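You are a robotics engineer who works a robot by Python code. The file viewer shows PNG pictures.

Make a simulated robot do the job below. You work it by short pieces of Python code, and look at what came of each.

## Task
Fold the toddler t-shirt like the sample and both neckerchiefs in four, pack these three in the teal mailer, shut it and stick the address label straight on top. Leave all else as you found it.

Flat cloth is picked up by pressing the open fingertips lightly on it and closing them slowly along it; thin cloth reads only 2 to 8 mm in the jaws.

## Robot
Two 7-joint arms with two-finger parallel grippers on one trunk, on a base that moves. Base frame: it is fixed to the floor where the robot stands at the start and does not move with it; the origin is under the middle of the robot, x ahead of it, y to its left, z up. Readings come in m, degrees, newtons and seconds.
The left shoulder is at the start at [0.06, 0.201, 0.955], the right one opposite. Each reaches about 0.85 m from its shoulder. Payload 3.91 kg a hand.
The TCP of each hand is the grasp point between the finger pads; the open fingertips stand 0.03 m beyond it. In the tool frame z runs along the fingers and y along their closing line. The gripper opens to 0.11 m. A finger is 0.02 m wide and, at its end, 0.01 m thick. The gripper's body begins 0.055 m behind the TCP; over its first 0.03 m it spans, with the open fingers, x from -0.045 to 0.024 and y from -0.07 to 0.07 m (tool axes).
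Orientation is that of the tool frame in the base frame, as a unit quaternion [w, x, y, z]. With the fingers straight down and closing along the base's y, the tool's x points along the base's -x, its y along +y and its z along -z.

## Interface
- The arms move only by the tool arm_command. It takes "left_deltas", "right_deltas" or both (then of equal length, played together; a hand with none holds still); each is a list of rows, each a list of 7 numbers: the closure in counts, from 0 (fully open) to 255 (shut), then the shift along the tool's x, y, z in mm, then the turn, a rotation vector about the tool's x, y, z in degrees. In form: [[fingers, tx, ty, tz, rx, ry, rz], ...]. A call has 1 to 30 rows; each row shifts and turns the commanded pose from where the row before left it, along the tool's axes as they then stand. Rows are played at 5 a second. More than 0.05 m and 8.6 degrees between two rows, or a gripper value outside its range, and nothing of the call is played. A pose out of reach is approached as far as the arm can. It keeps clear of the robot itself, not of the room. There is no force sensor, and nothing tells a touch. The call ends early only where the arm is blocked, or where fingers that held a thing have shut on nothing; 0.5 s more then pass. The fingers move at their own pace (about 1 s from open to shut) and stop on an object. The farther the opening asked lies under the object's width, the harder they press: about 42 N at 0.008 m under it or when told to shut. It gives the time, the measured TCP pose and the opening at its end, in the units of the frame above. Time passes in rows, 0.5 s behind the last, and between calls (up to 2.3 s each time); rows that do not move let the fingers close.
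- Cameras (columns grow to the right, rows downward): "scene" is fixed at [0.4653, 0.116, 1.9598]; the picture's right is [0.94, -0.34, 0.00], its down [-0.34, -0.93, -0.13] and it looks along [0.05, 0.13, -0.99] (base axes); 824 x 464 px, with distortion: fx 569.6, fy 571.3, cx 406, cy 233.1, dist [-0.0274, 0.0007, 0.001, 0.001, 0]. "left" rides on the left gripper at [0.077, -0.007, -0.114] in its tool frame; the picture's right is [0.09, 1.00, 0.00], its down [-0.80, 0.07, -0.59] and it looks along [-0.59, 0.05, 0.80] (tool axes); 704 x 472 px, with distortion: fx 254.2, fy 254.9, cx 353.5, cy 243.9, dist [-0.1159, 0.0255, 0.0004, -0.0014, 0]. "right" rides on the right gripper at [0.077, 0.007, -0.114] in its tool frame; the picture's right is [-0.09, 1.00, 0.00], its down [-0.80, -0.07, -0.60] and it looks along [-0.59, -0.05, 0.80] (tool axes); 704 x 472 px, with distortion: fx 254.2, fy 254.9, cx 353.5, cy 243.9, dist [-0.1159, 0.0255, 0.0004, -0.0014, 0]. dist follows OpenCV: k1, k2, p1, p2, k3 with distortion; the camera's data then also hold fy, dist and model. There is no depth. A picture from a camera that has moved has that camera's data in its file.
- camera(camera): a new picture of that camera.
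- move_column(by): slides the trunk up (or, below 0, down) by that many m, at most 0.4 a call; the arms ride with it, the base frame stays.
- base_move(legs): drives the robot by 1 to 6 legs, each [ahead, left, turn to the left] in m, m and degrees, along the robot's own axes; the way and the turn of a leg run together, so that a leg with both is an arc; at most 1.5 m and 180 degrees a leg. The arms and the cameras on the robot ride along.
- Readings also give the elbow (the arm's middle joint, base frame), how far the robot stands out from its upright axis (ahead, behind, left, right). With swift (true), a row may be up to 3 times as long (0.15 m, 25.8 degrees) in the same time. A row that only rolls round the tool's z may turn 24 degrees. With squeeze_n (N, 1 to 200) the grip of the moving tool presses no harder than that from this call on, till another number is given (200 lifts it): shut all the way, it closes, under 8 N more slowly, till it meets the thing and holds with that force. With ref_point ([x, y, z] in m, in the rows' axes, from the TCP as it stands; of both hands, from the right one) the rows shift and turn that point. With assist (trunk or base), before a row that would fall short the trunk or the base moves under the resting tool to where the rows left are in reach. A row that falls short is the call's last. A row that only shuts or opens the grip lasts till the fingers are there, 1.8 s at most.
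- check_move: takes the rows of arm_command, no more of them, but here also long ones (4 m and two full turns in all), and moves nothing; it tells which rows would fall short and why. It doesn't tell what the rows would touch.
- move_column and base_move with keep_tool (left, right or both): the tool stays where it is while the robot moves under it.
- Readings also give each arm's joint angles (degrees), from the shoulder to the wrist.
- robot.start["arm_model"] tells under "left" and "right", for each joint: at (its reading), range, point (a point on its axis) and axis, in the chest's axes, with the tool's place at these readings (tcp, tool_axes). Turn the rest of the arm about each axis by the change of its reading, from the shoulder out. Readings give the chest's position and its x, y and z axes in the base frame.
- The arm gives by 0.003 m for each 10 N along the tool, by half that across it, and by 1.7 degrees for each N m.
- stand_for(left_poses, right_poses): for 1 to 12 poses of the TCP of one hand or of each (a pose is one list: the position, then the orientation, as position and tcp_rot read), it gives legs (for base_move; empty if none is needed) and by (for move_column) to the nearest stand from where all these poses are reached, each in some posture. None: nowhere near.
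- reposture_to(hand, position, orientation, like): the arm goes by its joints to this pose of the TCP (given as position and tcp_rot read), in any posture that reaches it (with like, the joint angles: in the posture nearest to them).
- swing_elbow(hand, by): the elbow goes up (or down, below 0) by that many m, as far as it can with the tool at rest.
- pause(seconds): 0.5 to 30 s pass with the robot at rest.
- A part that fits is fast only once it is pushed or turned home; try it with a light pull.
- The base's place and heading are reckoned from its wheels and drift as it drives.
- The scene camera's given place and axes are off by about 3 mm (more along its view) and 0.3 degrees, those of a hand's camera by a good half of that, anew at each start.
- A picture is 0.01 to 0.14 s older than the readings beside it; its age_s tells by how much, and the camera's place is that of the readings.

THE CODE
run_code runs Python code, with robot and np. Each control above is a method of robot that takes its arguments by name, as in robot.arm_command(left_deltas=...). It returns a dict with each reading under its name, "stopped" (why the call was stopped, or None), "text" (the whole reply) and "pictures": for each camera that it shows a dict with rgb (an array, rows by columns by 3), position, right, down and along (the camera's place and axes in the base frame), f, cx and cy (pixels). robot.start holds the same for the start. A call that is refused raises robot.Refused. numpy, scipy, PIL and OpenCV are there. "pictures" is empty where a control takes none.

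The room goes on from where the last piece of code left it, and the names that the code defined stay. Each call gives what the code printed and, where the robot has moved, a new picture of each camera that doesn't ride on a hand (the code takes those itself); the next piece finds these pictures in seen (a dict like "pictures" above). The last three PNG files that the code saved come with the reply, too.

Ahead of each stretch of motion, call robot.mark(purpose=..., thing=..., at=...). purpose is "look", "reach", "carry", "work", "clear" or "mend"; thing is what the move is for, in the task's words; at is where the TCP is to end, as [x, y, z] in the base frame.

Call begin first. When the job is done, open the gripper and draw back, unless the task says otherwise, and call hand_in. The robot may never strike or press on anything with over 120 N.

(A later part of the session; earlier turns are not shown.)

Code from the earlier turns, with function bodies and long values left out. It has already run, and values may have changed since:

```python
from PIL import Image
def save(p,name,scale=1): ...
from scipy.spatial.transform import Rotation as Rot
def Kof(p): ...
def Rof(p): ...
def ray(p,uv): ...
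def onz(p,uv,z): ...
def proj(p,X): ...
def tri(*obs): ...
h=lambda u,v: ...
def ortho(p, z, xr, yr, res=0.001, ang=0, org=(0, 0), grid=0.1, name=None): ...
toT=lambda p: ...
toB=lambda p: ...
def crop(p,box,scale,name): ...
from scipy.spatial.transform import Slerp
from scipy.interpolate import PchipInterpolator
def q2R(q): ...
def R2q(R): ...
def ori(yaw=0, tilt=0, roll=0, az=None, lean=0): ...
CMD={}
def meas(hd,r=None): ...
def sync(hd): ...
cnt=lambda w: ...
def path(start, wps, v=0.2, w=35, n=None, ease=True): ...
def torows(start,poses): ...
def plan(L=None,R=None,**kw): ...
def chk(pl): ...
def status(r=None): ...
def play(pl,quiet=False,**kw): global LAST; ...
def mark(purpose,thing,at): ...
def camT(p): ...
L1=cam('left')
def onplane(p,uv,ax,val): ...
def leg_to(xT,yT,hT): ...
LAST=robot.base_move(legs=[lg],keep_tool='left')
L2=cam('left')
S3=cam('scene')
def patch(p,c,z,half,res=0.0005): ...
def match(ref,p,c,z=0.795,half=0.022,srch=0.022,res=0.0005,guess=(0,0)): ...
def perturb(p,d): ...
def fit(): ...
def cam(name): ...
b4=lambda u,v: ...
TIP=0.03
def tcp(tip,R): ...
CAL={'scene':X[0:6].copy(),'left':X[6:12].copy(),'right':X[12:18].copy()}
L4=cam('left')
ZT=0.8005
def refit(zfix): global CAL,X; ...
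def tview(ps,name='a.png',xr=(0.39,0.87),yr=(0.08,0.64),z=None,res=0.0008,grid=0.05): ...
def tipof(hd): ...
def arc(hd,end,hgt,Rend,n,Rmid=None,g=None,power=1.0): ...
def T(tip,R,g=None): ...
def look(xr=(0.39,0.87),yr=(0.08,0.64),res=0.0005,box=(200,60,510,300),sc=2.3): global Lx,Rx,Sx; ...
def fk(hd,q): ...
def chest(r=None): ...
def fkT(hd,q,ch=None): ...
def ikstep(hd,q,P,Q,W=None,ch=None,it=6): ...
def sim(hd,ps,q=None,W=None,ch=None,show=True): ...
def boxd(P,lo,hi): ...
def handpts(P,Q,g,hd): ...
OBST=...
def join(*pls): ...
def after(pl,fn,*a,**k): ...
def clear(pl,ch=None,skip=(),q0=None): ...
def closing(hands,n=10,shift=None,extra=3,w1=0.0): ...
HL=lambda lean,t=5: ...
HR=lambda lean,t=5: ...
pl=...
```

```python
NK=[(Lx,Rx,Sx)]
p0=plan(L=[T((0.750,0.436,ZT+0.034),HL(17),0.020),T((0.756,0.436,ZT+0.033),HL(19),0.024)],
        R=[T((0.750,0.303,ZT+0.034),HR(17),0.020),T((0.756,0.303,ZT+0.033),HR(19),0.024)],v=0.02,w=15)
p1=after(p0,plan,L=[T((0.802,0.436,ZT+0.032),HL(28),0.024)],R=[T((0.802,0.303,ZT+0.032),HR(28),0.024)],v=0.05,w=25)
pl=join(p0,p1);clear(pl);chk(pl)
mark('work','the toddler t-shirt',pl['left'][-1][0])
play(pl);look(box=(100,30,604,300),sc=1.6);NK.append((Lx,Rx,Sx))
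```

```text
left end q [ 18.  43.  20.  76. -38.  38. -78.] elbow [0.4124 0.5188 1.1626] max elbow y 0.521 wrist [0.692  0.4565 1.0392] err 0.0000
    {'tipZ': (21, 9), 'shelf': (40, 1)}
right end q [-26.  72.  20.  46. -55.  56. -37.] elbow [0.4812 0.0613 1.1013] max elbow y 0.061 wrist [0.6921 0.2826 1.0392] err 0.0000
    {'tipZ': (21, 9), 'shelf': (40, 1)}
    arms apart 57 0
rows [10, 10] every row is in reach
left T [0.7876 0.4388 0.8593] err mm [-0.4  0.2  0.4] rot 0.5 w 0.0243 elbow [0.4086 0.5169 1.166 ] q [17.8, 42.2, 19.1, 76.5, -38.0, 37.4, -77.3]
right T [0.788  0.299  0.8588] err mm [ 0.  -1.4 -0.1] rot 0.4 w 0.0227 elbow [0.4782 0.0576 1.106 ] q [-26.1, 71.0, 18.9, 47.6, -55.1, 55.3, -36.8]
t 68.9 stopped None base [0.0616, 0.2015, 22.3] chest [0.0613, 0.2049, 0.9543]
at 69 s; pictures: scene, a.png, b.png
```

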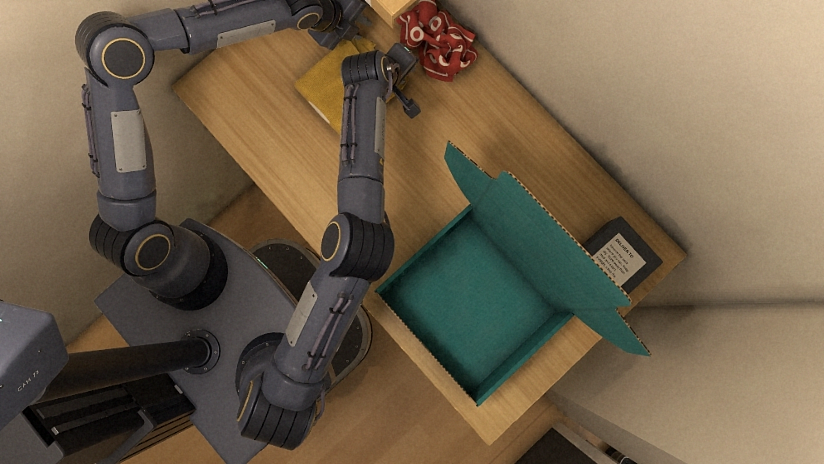

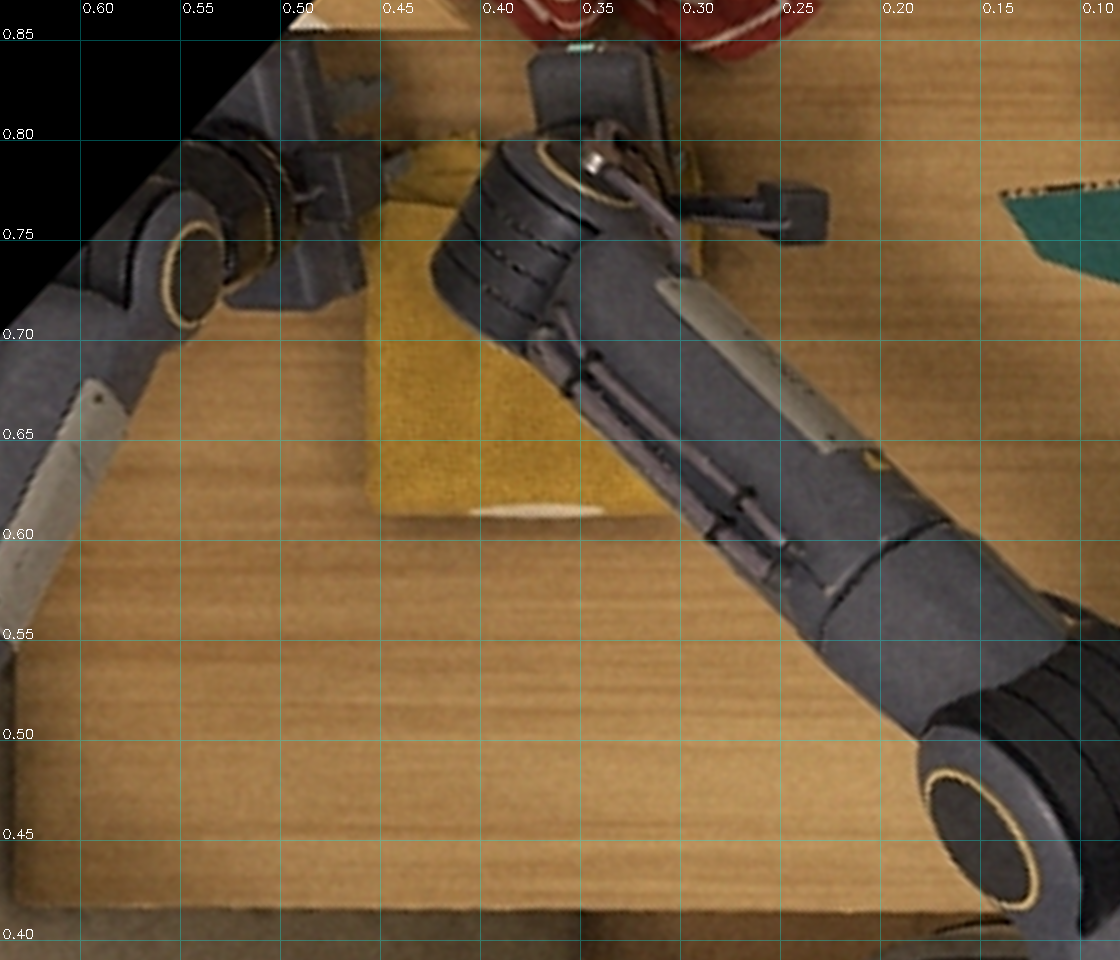

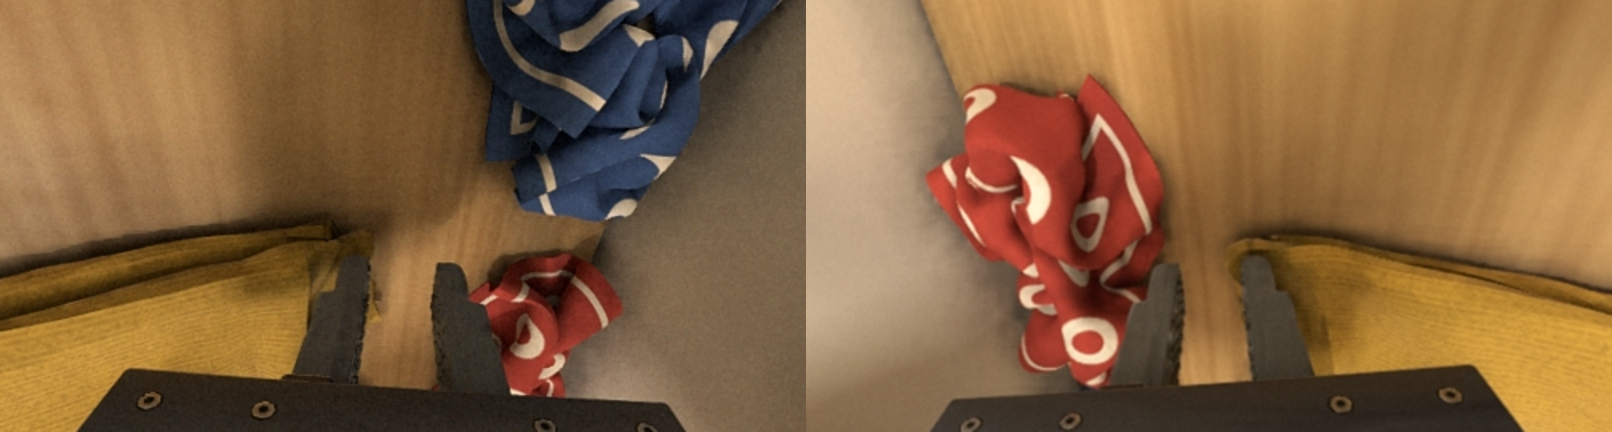

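```python
pl=plan(L=[T((0.805,0.436,ZT+0.055),HL(31),0.026),T((0.76,0.436,ZT+0.07),HL(26),0.03),T((0.628,0.436,ZT+0.05),HL(8),0.042)],
        R=[T((0.805,0.303,ZT+0.055),HR(31),0.026),T((0.76,0.303,ZT+0.07),HR(26),0.03),T((0.628,0.303,ZT+0.05),HR(8),0.042)],v=0.15,w=30)
clear(pl)
mark('reach','the toddler t-shirt',pl['left'][-1][0])
play(pl);look(box=(100,60,604,300),sc=1.6)
tview([Lx,Rx],'c.png',xr=(0.55,0.85),yr=(0.24,0.50),res=0.0004,z=ZT+0.015,grid=0.02)
```

```text
left end q [ 22.  25.  22.  97. -29.  54. -78.] elbow [0.3254 0.5231 1.2237] max elbow y 0.523 wrist [0.5954 0.4565 1.0823] err 0.0000
    {'tipZ': (38, 0), 'shelf': (35, 1)}
right end q [-26.  58.  26.  71. -42.  66. -28.] elbow [0.4483 0.0212 1.1682] max elbow y 0.061 wrist [0.5954 0.2826 1.0823] err 0.0000
    {'tipZ': (38, 0), 'shelf': (35, 1)}
    arms apart 57 2
left T [0.6238 0.4374 0.8797] err mm [-0.  -1.2 -0.4] rot 0.3 w 0.0416 elbow [0.3227 0.5207 1.226 ] q [21.8, 24.6, 21.3, 97.5, -29.2, 53.5, -78.3]
right T [0.6237 0.2992 0.88  ] err mm [-0.1 -1.2 -0.1] rot 0.2 w 0.0416 elbow [0.4467 0.0175 1.17  ] q [-26.0, 57.2, 26.2, 71.8, -42.8, 65.5, -27.7]
t 71.4 stopped None base [0.0616, 0.2015, 22.3] chest [0.0608, 0.2046, 0.9548]
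at 71 s; pictures: scene, a.png, b.png, c.png
```

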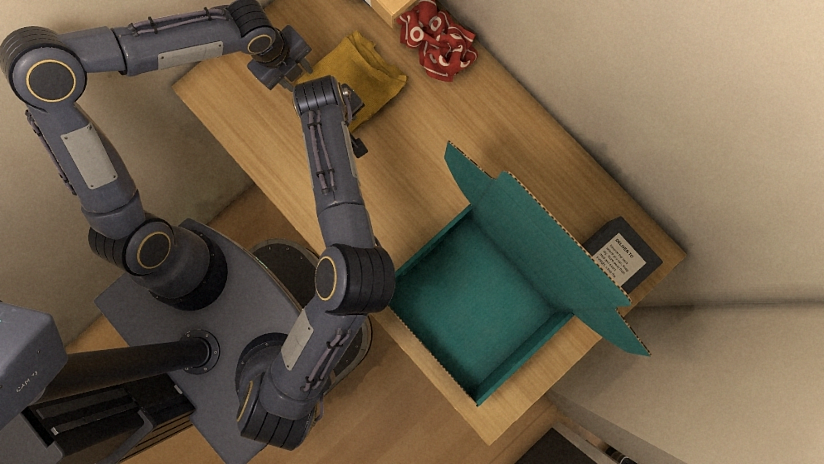

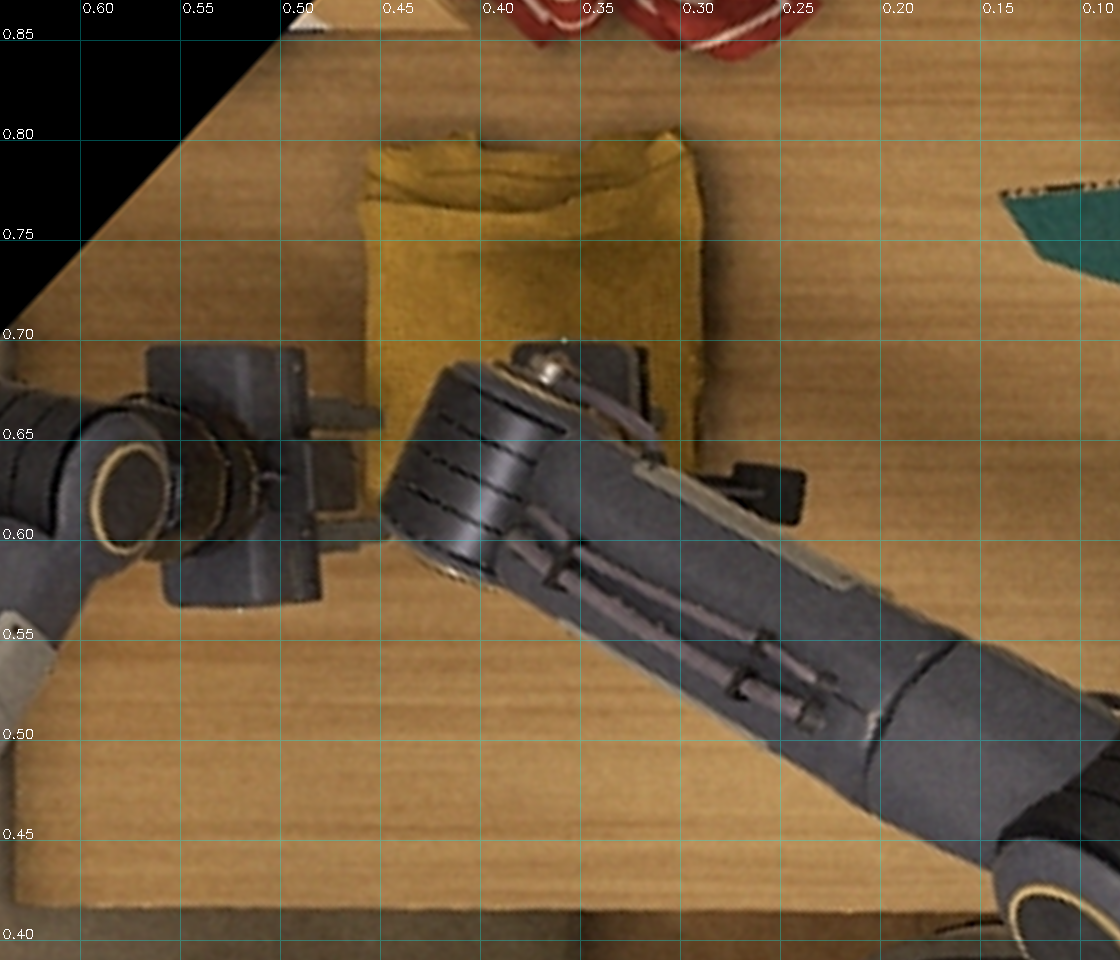

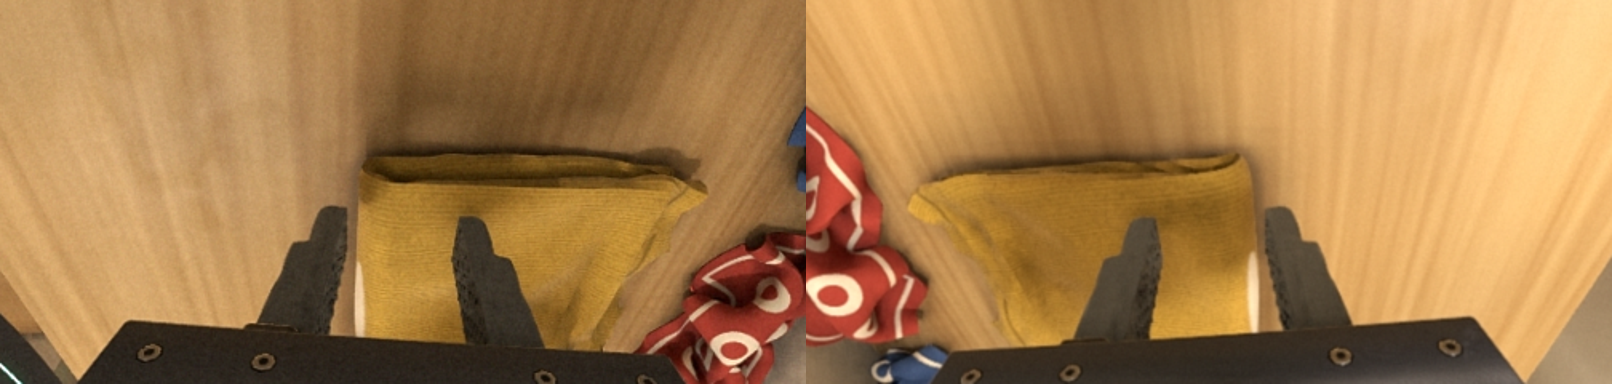

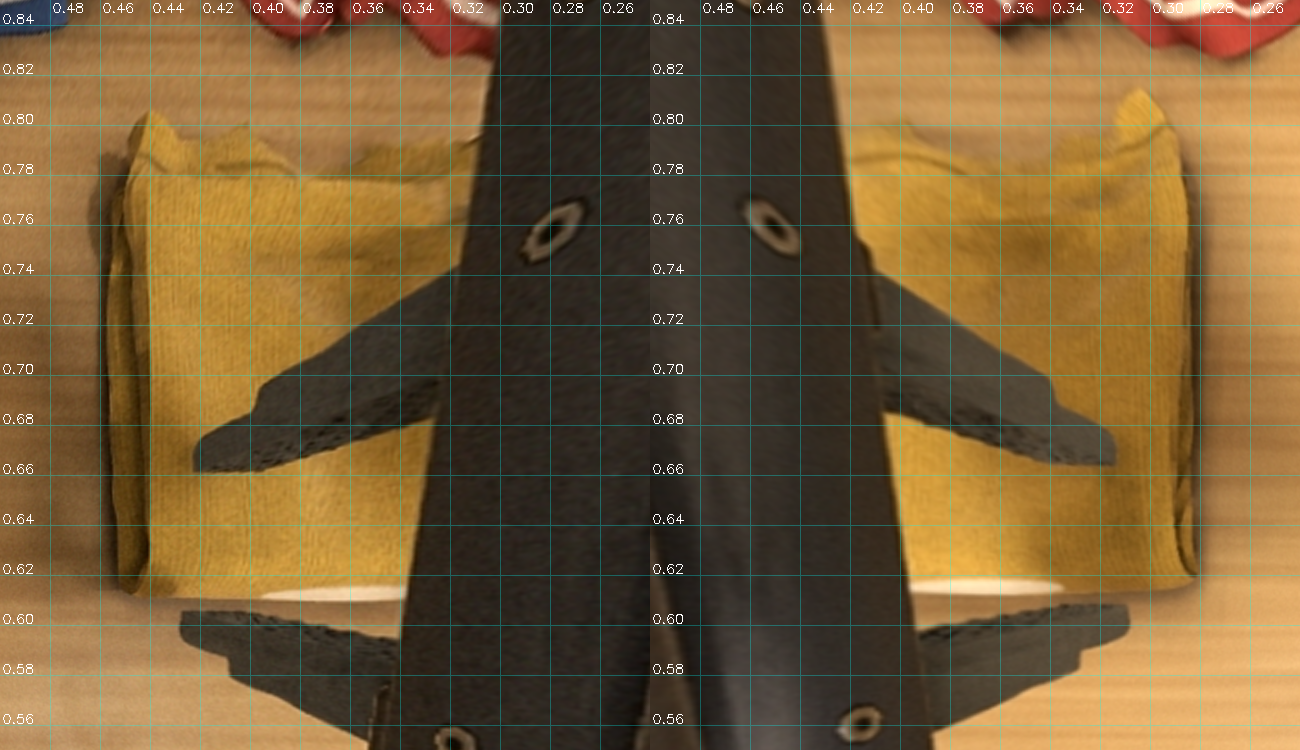

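```python
p1=plan(L=[T((0.627,0.433,0.8035),HL(8))],R=[T((0.628,0.309,0.8035),HR(8))],v=0.06)
mark('work','the toddler t-shirt',p1['left'][-1][0])
play(p1)
def pinch(hands,n=8,**kw):
    for k in range(4):
        try:
            play(closing(hands,n=n,extra=2,**kw),quiet=True);break
        except RuntimeError:
            if 'left the tool' not in LAST['stopped']: raise
            for hd in hands: CMD[hd][2]=LAST[hd+'_width']
            n=max(2,int(n*max(CMD[hd][2] for hd in hands)/0.042));kw.pop('shift',None)
    status()
look(box=(250,130,460,280),sc=3.6)
```

```text
left T [0.6229 0.4347 0.8349] err mm [ 0.1 -1.   1.8] rot 0.5 w 0.0416 elbow [0.3439 0.525  1.213 ] q [21.8, 28.8, 18.9, 100.5, -32.6, 46.2, -75.9]
right T [0.6236 0.3055 0.8351] err mm [-0.3 -0.8  2. ] rot 0.5 w 0.0416 elbow [0.4594 0.0274 1.151 ] q [-25.3, 61.5, 25.5, 73.5, -46.3, 60.4, -24.8]
t 72.9 stopped None base [0.0616, 0.2015, 22.3] chest [0.0604, 0.2042, 0.9556]
at 73 s; pictures: scene, a.png, b.png
```

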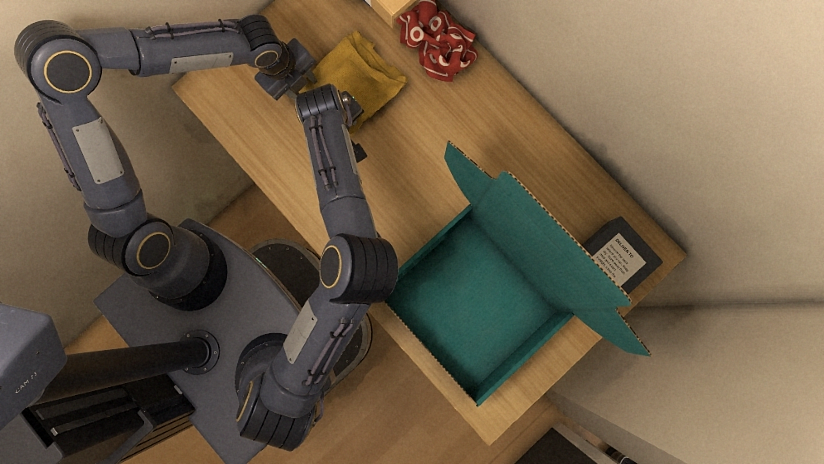

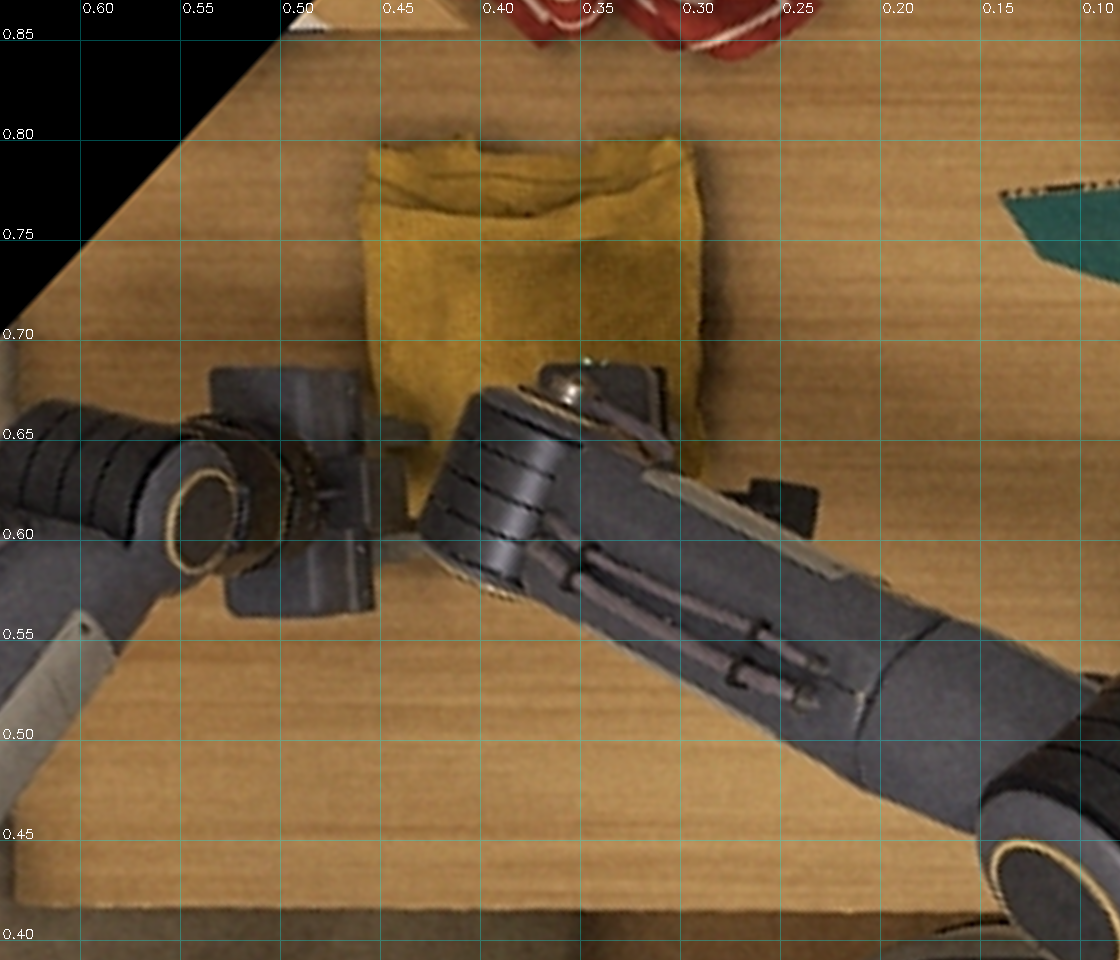

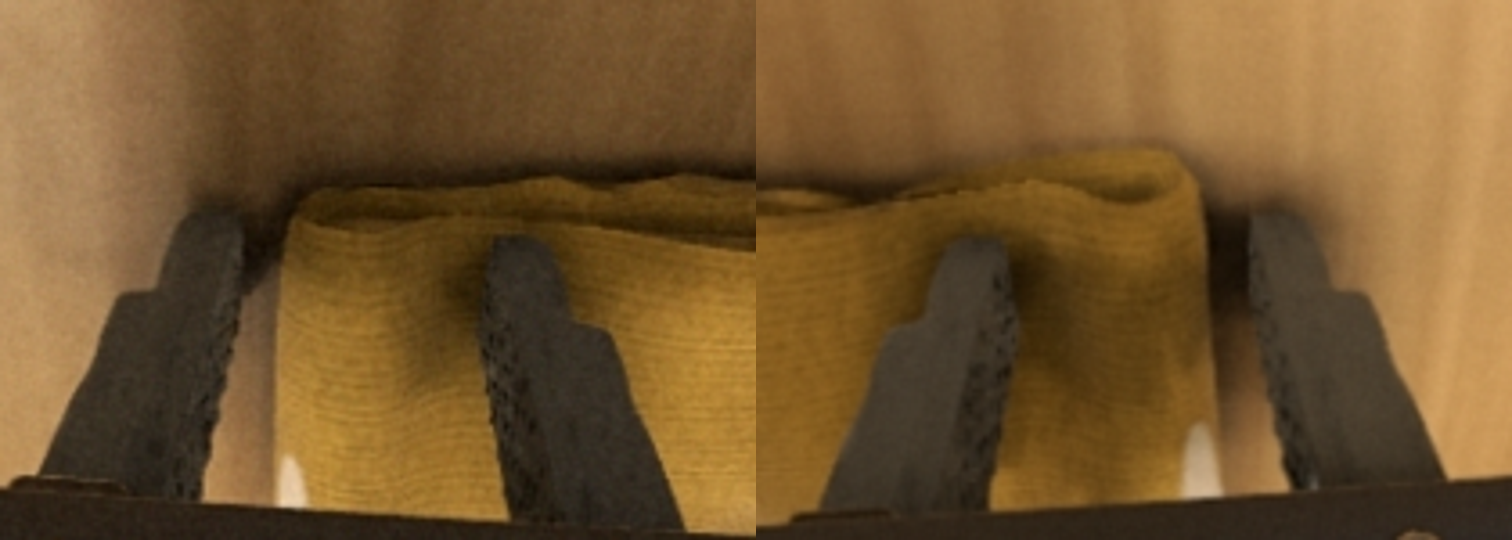

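```python
pinch(['left','right'],n=8,shift={'left':(0.013,0,0),'right':(0.013,0,0)})
look(box=(200,110,510,280),sc=2.5)
```

```text
left T [0.6351 0.4343 0.8366] err mm [-0.8 -1.3  3.1] rot 0.4 w 0.0086 elbow [0.3524 0.5248 1.208 ] q [21.2, 30.5, 19.0, 97.4, -32.4, 48.0, -76.4]
right T [0.6359 0.3064 0.8374] err mm [-0.9  0.1  3.9] rot 0.7 w 0.008 elbow [0.4633 0.0291 1.145 ] q [-24.9, 62.5, 25.6, 70.5, -45.9, 61.4, -27.2]
t 75.3 stopped None base [0.0615, 0.2015, 22.3] chest [0.0598, 0.2039, 0.9554]
at 76 s; pictures: scene, a.png, b.png
```

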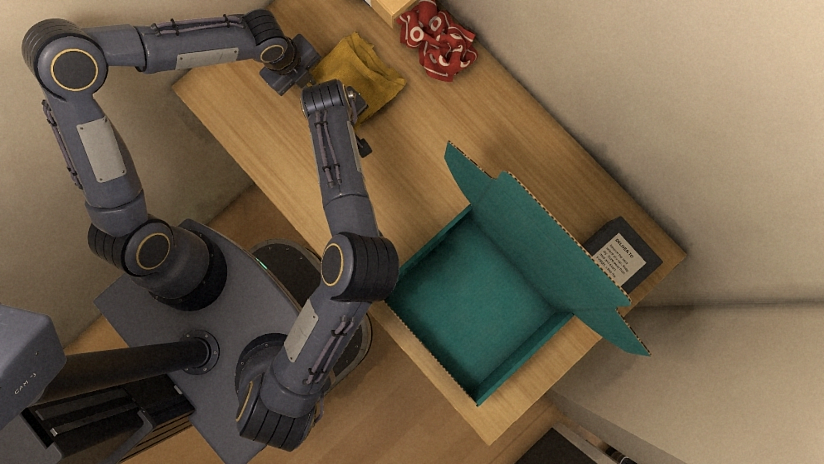

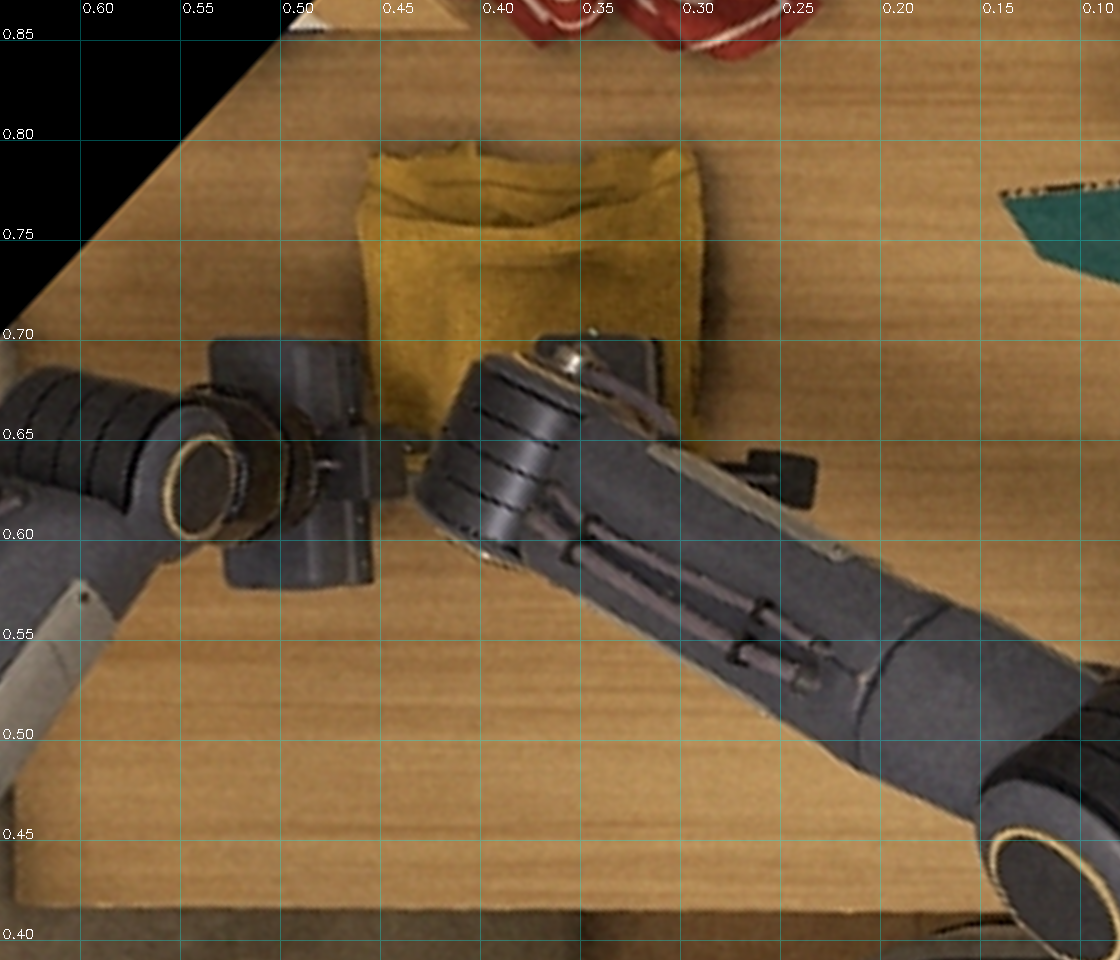

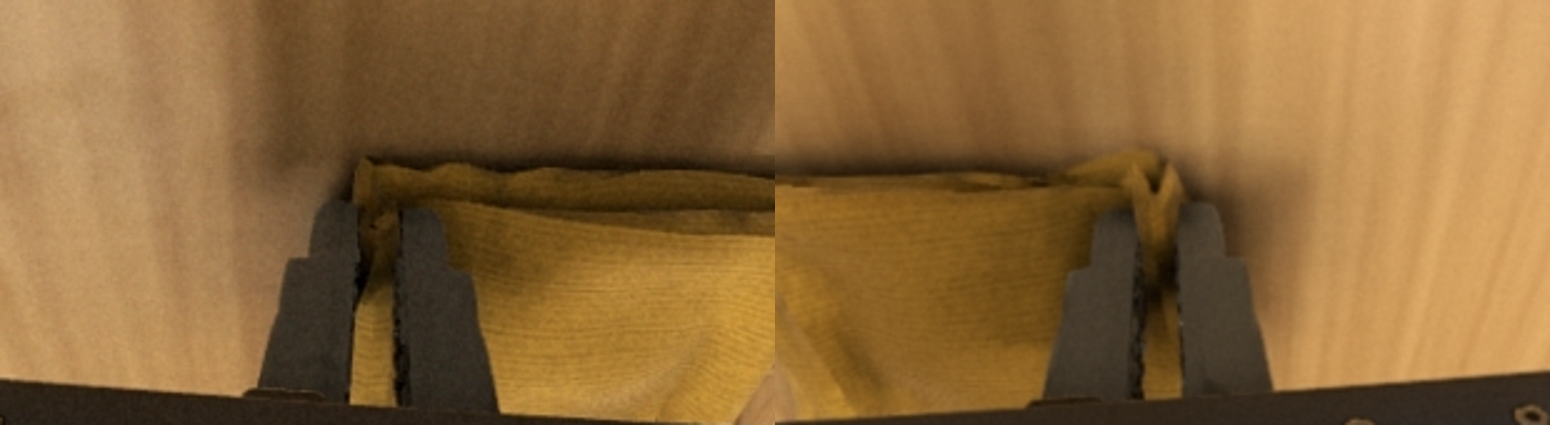

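```python
def pair(wps,half=0.062,tl=5,tr=5):
    L=[];R=[]
    for w in wps:
        x,y,z,lean=w[:4];a=w[4] if len(w)>4 else tl;b=w[5] if len(w)>5 else tr;g=w[6] if len(w)>6 else None
        L.append(T((x,y+half,z),HL(lean,a),g));R.append(T((x,y-half,z),HR(lean,b),g))
    return dict(L=L,R=R)
def plan2(wps,half=0.062,v=0.15,w=30,n=None):
    # both hands share one timing
    d=pair(wps,half)
    c0=(tipof('left')+tipof('right'))/2
    C=np.array([c0]+[w_[:3] for w_ in wps]);dt=np.maximum(np.linalg.norm(np.diff(C,axis=0),axis=1)/v,0.1);t=np.r_[0,np.cumsum(dt)]
    return timed(d,t,n)
def timed(d,t,n=None):
    N=n or int(np.ceil(t[-1]*5+1));vel=np.ones(N)
    if N>=4: vel[0]=.55;vel[-1]=.4;vel[-2]=.85
    tt=np.clip(np.cumsum(vel)/vel.sum()*t[-1],0,t[-1]);pl={}
    for hd,k in(('left','L'),('right','R')):
        if k not in d: continue
        P=[tipof(hd)];Rs=[CMD[hd][1]];G=[CMD[hd][2]]
        for p,R,g in d[k]: P.append(p+R[:,2]*TIP);Rs.append(R);G.append(G[-1] if g is None else g)
        f=PchipInterpolator(t,np.array(P));sl=Slerp(t,Rot.from_matrix(np.array(Rs)))
        pl[hd]=[(tcp(f(x),sl(x).as_matrix()),sl(x).as_matrix(),float(np.interp(x,t,G))) for x in tt]
    return pl
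pl=plan2([(0.645,0.371,0.87,8),(0.635,0.36,0.975,6),(0.585,0.25,1.07,3),(0.535,0.08,1.088,0),(0.515,-0.09,1.08,0,8),(0.505,-0.131,1.02,0,8)],v=0.16)
clear(pl);chk(pl)
```

```text
left end q [-44.  56.  32.  49. -31.  92. -21.] elbow [0.391  0.2496 1.2018] max elbow y 0.524 wrist [ 0.5049 -0.0363  1.2527] err 0.0000
    {'tipZ': (18, 0)}
right end q [  28.    2.   17.   88.  -15.   88. -101.] elbow [ 0.1989 -0.1558  1.2715] max elbow y 0.031 wrist [ 0.5051 -0.2134  1.2541] err 0.0000
    {'tipZ': (18, 0)}
    arms apart 48 12
rows [25, 25] every row is in reach
at 78 s; pictures: scene
```

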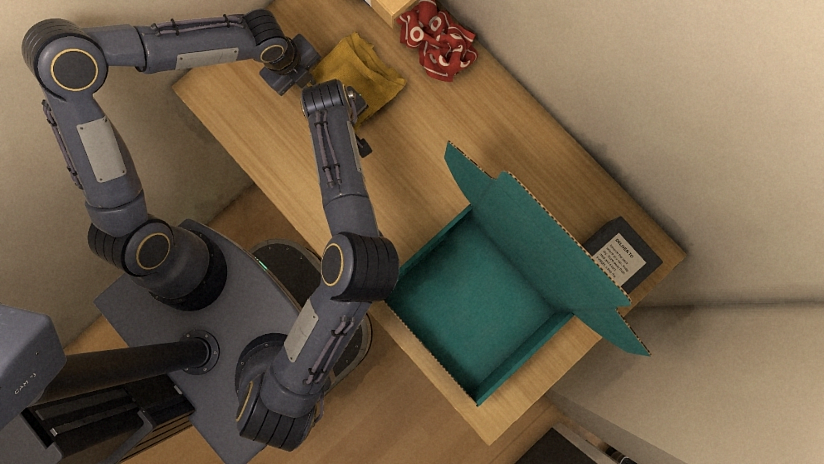

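```python
pl=plan2([(0.645,0.371,0.87,8),(0.635,0.36,0.975,6),(0.585,0.25,1.07,3),(0.535,0.08,1.09,0),(0.515,-0.112,1.082,0,9),(0.505,-0.131,1.02,0,8)],v=0.16)
clear(pl)
mark('carry','the toddler t-shirt',pl['left'][-1][0])
part=lambda pl,a,b=None:{hd:ps[a:b] for hd,ps in pl.items()}
play(part(pl,0,12));look(box=(100,30,604,300),sc=1.6,xr=(0.39,0.9),yr=(-0.1,0.55),res=0.0007)
```

```text
left end q [-44.  56.  32.  49. -31.  92. -21.] elbow [0.391  0.2496 1.2018] max elbow y 0.524 wrist [ 0.5049 -0.0363  1.2527] err 0.0000
    {'tipZ': (19, 0)}
right end q [  29.    2.   18.   88.  -15.   88. -101.] elbow [ 0.1989 -0.1559  1.2715] max elbow y 0.031 wrist [ 0.5051 -0.2134  1.2541] err 0.0000
    {'tipZ': (19, 0)}
    arms apart 48 8
left T [0.5688 0.2744 1.1082] err mm [-1.  -1.5  0.4] rot 0.4 w 0.008 elbow [0.3031 0.4649 1.258 ] q [-6.0, 19.2, 30.5, 74.7, -23.4, 95.0, -55.5]
right T [0.5692 0.1445 1.1069] err mm [-0.6 -2.3 -0.9] rot 0.4 w 0.0074 elbow [ 0.3473 -0.0964  1.248 ] q [-15.7, 28.8, 34.7, 68.8, -27.9, 96.2, -43.3]
t 81.1 stopped None base [0.0616, 0.2016, 22.3] chest [0.0608, 0.2039, 0.9541]
at 81 s; pictures: scene, a.png, b.png
```

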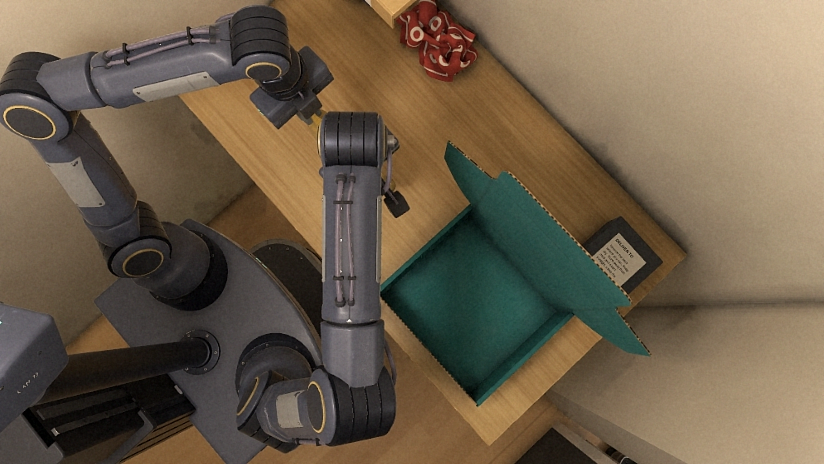

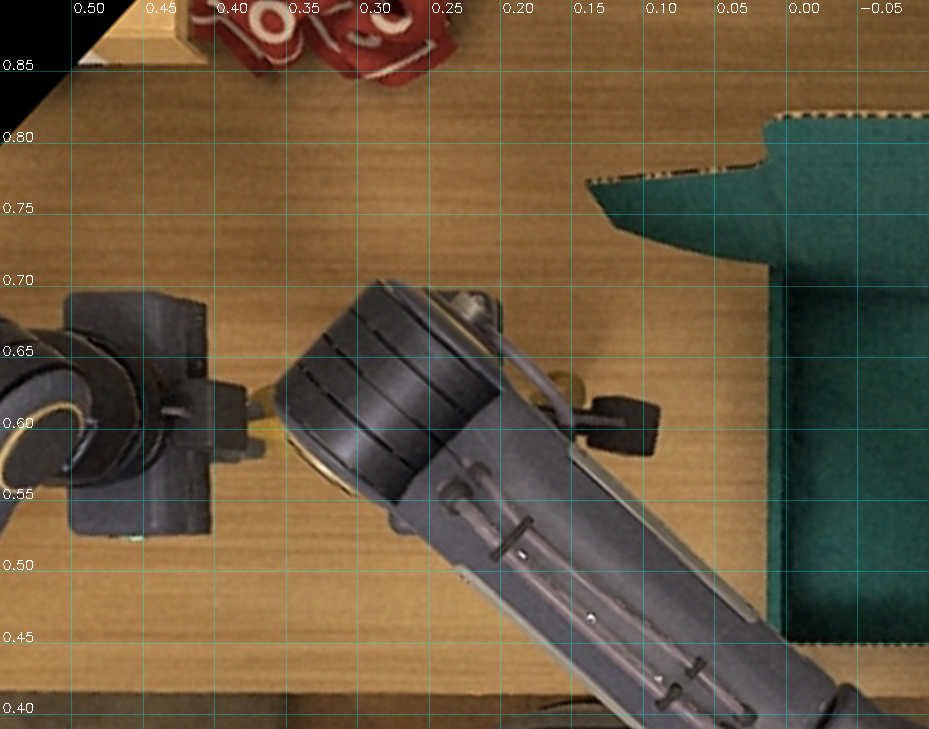

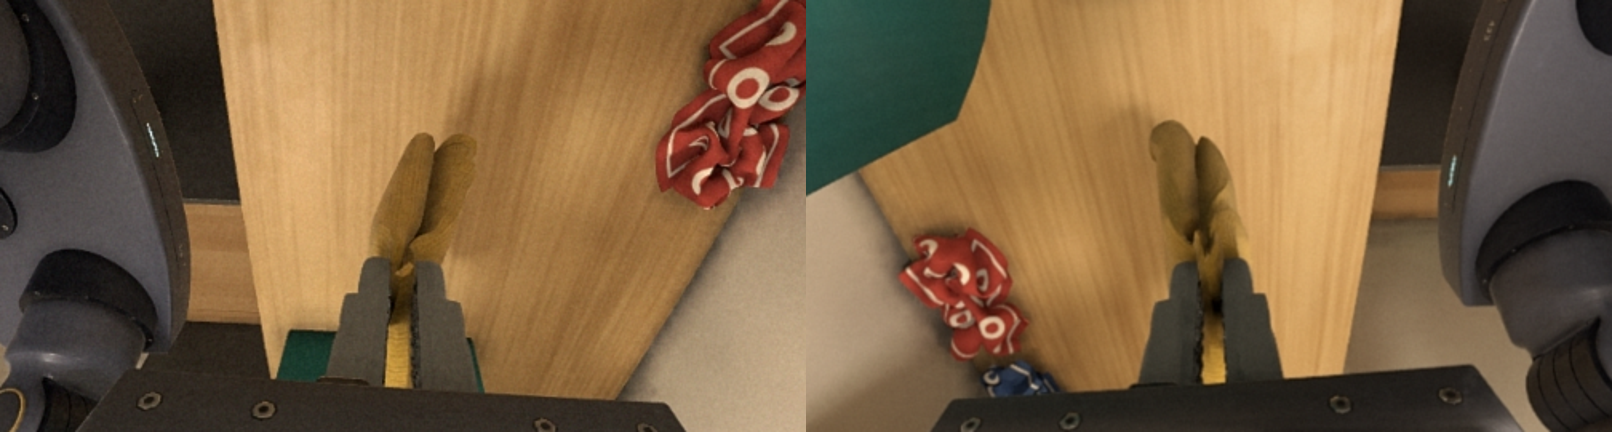

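```python
pl=plan2([(0.53,0.08,1.092,0),(0.505,-0.112,1.082,0,9),(0.492,-0.131,1.01,0,8),(0.505,-0.131,0.966,0,7),(0.56,-0.131,0.936,3,7),(0.605,-0.131,0.892,8,7),(0.632,-0.131,0.836,13,7)],v=0.13)
OBST['lid']=((0.69,-0.35,0.9),(0.76,0.088,1.11))
OBST.update({'wF':((0.449,-0.273,0.8),(0.456,0.009,0.903)),'wL':((0.45,-0.004,0.8),(0.705,0.009,0.903)),'wR':((0.45,-0.273,0.8),(0.705,-0.259,0.903)),'wB':((0.697,-0.273,0.8),(0.705,0.009,0.903))});OBST.pop('box',None)
clear(pl);chk(pl)
mark('carry','the toddler t-shirt',pl['left'][-1][0])
play(pl);look(box=(100,30,604,300),sc=1.6,xr=(0.39,0.9),yr=(-0.4,0.15),res=0.0006)
```

```text
left end q [-37.  68.  22.  57. -44.  64. -25.] elbow [0.4421 0.23   1.1366] max elbow y 0.461 wrist [ 0.5795 -0.0404  1.0633] err 0.0000
    {'tipZ': (32, 25), 'lid': (8, 25), 'wL': (30, 25), 'wB': (27, 25)}
right end q [ 28.  24.  13.  95. -21.  47. -97.] elbow [ 0.3111 -0.2027  1.223 ] max elbow y -0.102 wrist [ 0.5794 -0.2134  1.0641] err 0.0000
    {'tipZ': (32, 25), 'lid': (8, 25), 'wR': (34, 25), 'wB': (28, 25)}
    arms apart 48 0
rows [26, 26] every row is in reach
left T [ 0.6252 -0.0666  0.8653] err mm [-0.1 -1.2  0.3] rot 0.2 w 0.008 elbow [0.4412 0.2315 1.139 ] q [-37.2, 68.1, 22.5, 57.2, -44.4, 64.3, -24.0]
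right T [ 0.625  -0.1968  0.8627] err mm [-0.3 -1.2 -2.4] rot 0.2 w 0.0074 elbow [ 0.3089 -0.2038  1.224 ] q [28.8, 23.6, 13.5, 95.4, -21.2, 46.3, -97.5]
t 89.5 stopped None base [0.0616, 0.2016, 22.3] chest [0.0617, 0.2024, 0.9551]
at 90 s; pictures: scene, a.png, b.png
```

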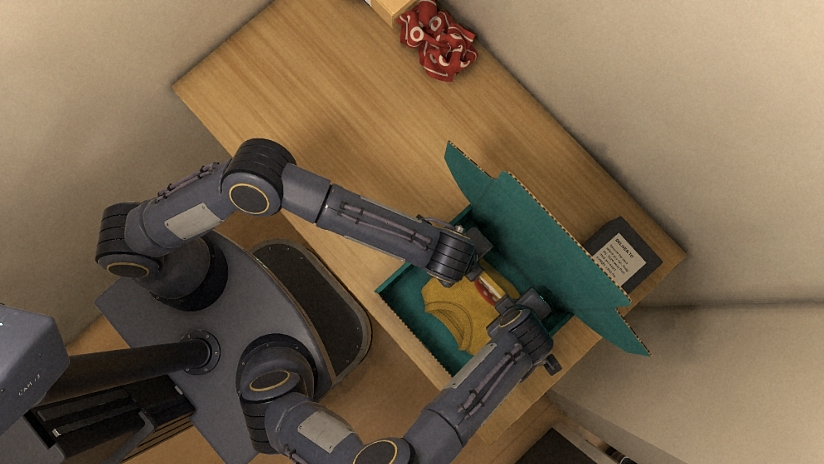

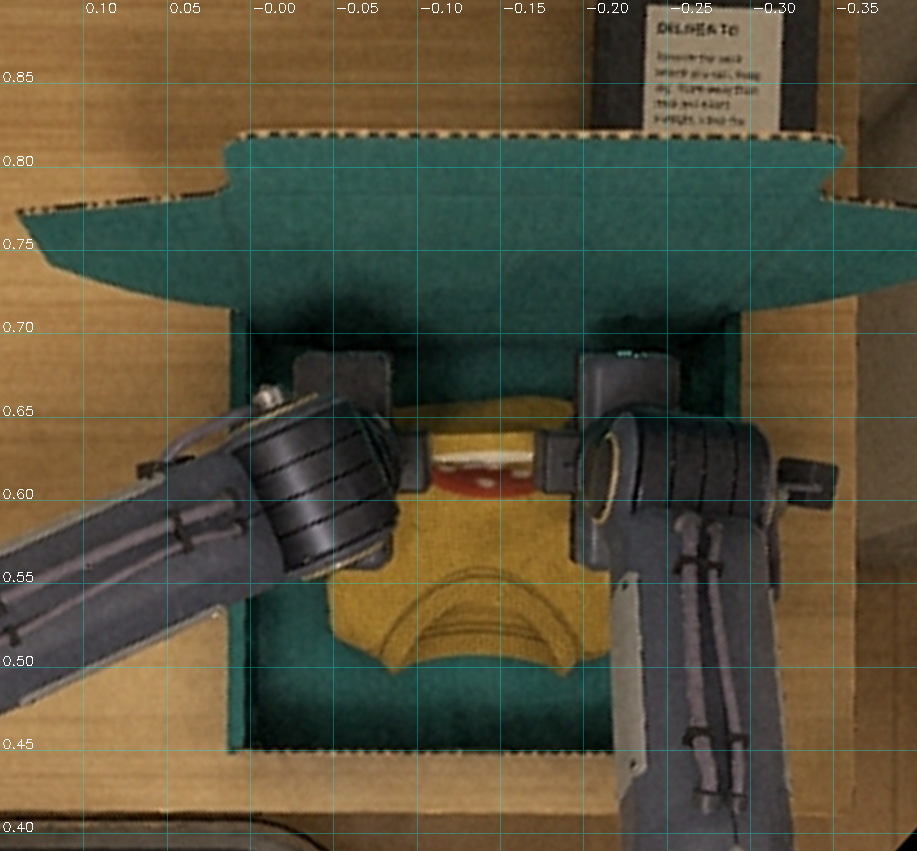

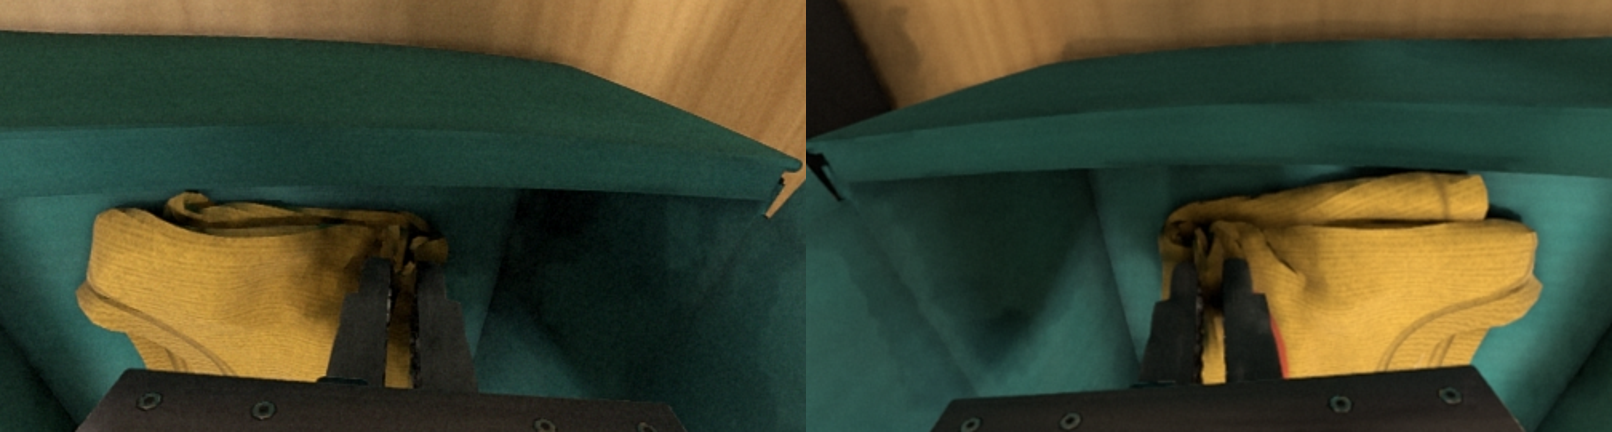

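```python
p0=plan2([(0.655,-0.131,0.840,27,7,7)],v=0.025)
p1=after(p0,plan2,[(0.657,-0.131,0.843,28,7,7,0.022),(0.668,-0.131,0.842,33,7,7,0.022)],v=0.02)
pl=join(p0,p1);clear(pl);chk(pl)
mark('carry','the toddler t-shirt',pl['left'][-1][0])
play(pl);look(box=(100,60,604,300),sc=1.6,xr=(0.39,0.9),yr=(-0.4,0.15),res=0.0006)
```

```text
left end q [-43.  65.  11.  67. -60.  49.  -9.] elbow [0.4145 0.216  1.1626] max elbow y 0.230 wrist [ 0.5409 -0.0404  1.0376] err 0.0000
    {'tipZ': (29, 10), 'lid': (6, 10), 'wL': (27, 10), 'wB': (11, 10)}
right end q [  39.   22.   20.  103.  -14.   22. -109.] elbow [ 0.2897 -0.2197  1.2225] max elbow y -0.206 wrist [ 0.541  -0.2216  1.0377] err 0.0000
    {'tipZ': (29, 10), 'lid': (6, 10), 'wR': (28, 10), 'wB': (11, 10)}
    arms apart 52 0
rows [11, 11] every row is in reach
left T [ 0.6518 -0.0663  0.8676] err mm [-0.  -0.9  0.6] rot 0.1 w 0.0221 elbow [0.4147 0.2196 1.162 ] q [-43.1, 64.8, 12.3, 67.6, -61.0, 49.7, -8.5]
right T [ 0.6516 -0.1974  0.8639] err mm [-0.2 -0.8 -3.1] rot 0.3 w 0.0224 elbow [ 0.2885 -0.2193  1.222 ] q [39.4, 21.9, 20.9, 103.8, -13.2, 21.3, -109.4]
t 92.2 stopped None base [0.0616, 0.2016, 22.3] chest [0.0615, 0.2023, 0.9549]
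at 92 s; pictures: scene, a.png, b.png
```

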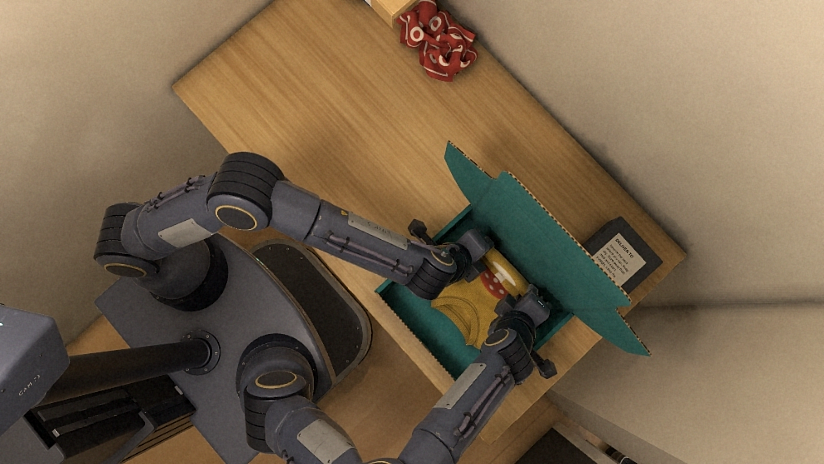

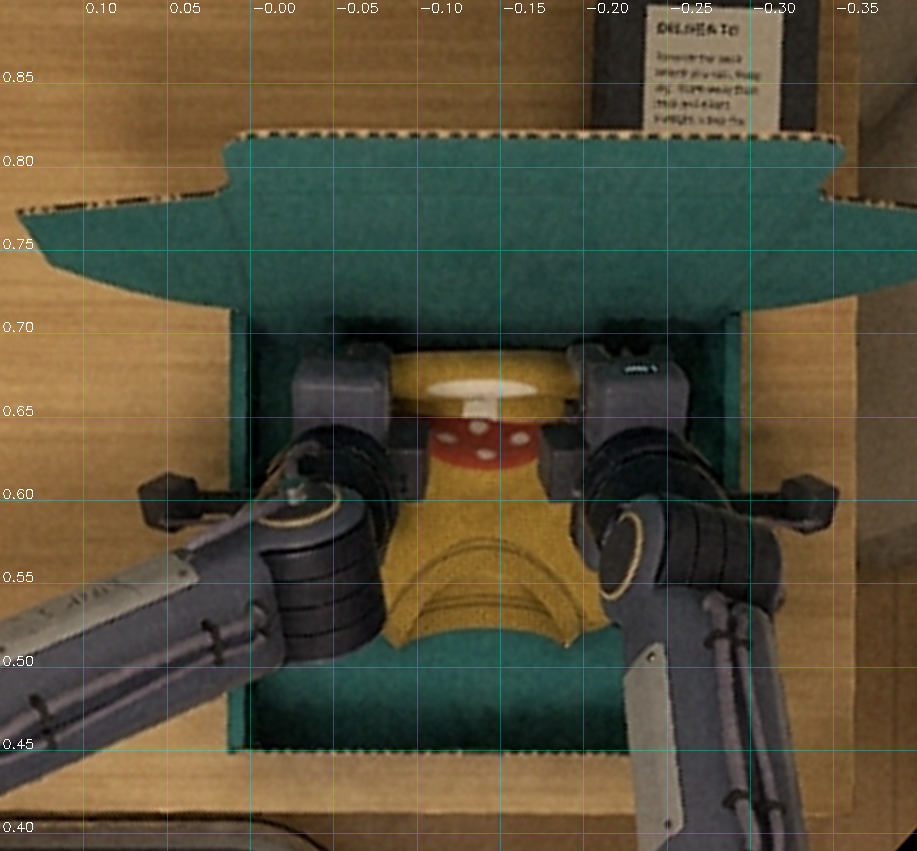

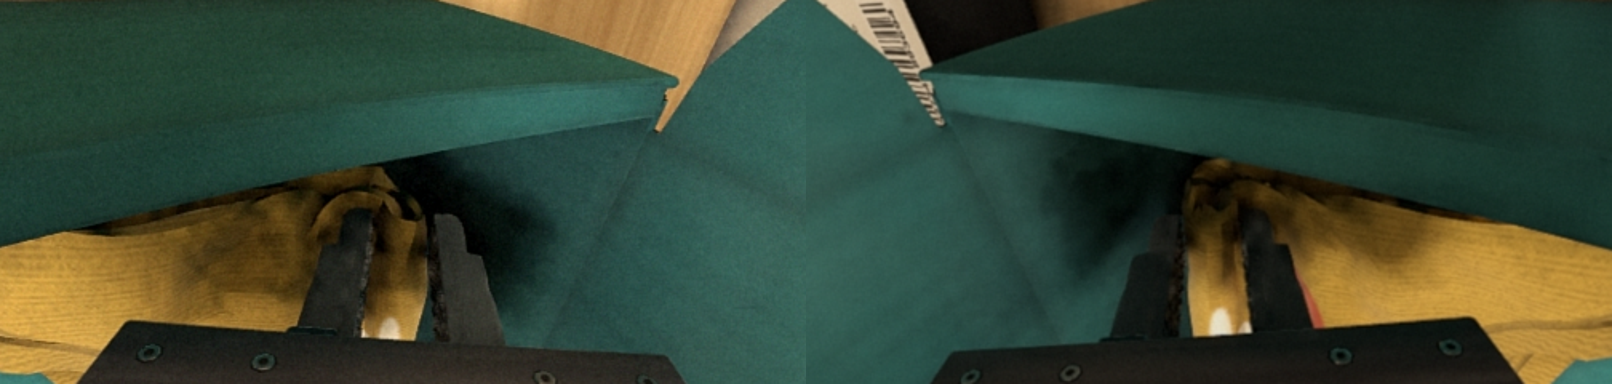

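```python
def cropa(p,box,sc):
    i=Image.fromarray(p['rgb']).crop(box);return np.array(i.resize((int(i.width*sc),int(i.height*sc)),Image.BICUBIC))
def montage(ims,name,cols=2):
    H=max(i.shape[0] for i in ims);W=max(i.shape[1] for i in ims);rows=(len(ims)+cols-1)//cols
    M=np.zeros((H*rows,W*cols,3),'u1')
    for k,i in enumerate(ims): M[k//cols*H:k//cols*H+i.shape[0],k%cols*W:k%cols*W+i.shape[1]]=i
    Image.fromarray(M).save(name)
montage([cropa(NK[0][1],(95,70,285,290),3.4),cropa(NK[1][1],(155,60,345,280),3.4),cropa(NK[0][0],(400,170,590,290),3.4),cropa(L1,(235,75,375,180),4.6)],'a.png')
montage([cropa(NK[0][0],(460,0,704,200),3),cropa(NK[1][0],(370,0,614,200),3),cropa(L1,(365,95,490,195),5.8),cropa(L4,(530,285,680,385),4.8)],'b.png')
montage([ortho(p,ZT+0.015,(0.80,1.0),(0.19,0.65),res=0.00065,grid=0.05) for p in (perturb(S3,CAL['scene']),perturb(L2,CAL['left']),NK[0][0],NK[1][0],NK[0][1],NK[1][1])],'c.png')
```

```text
at 92 s; pictures: a.png, b.png, c.png
```

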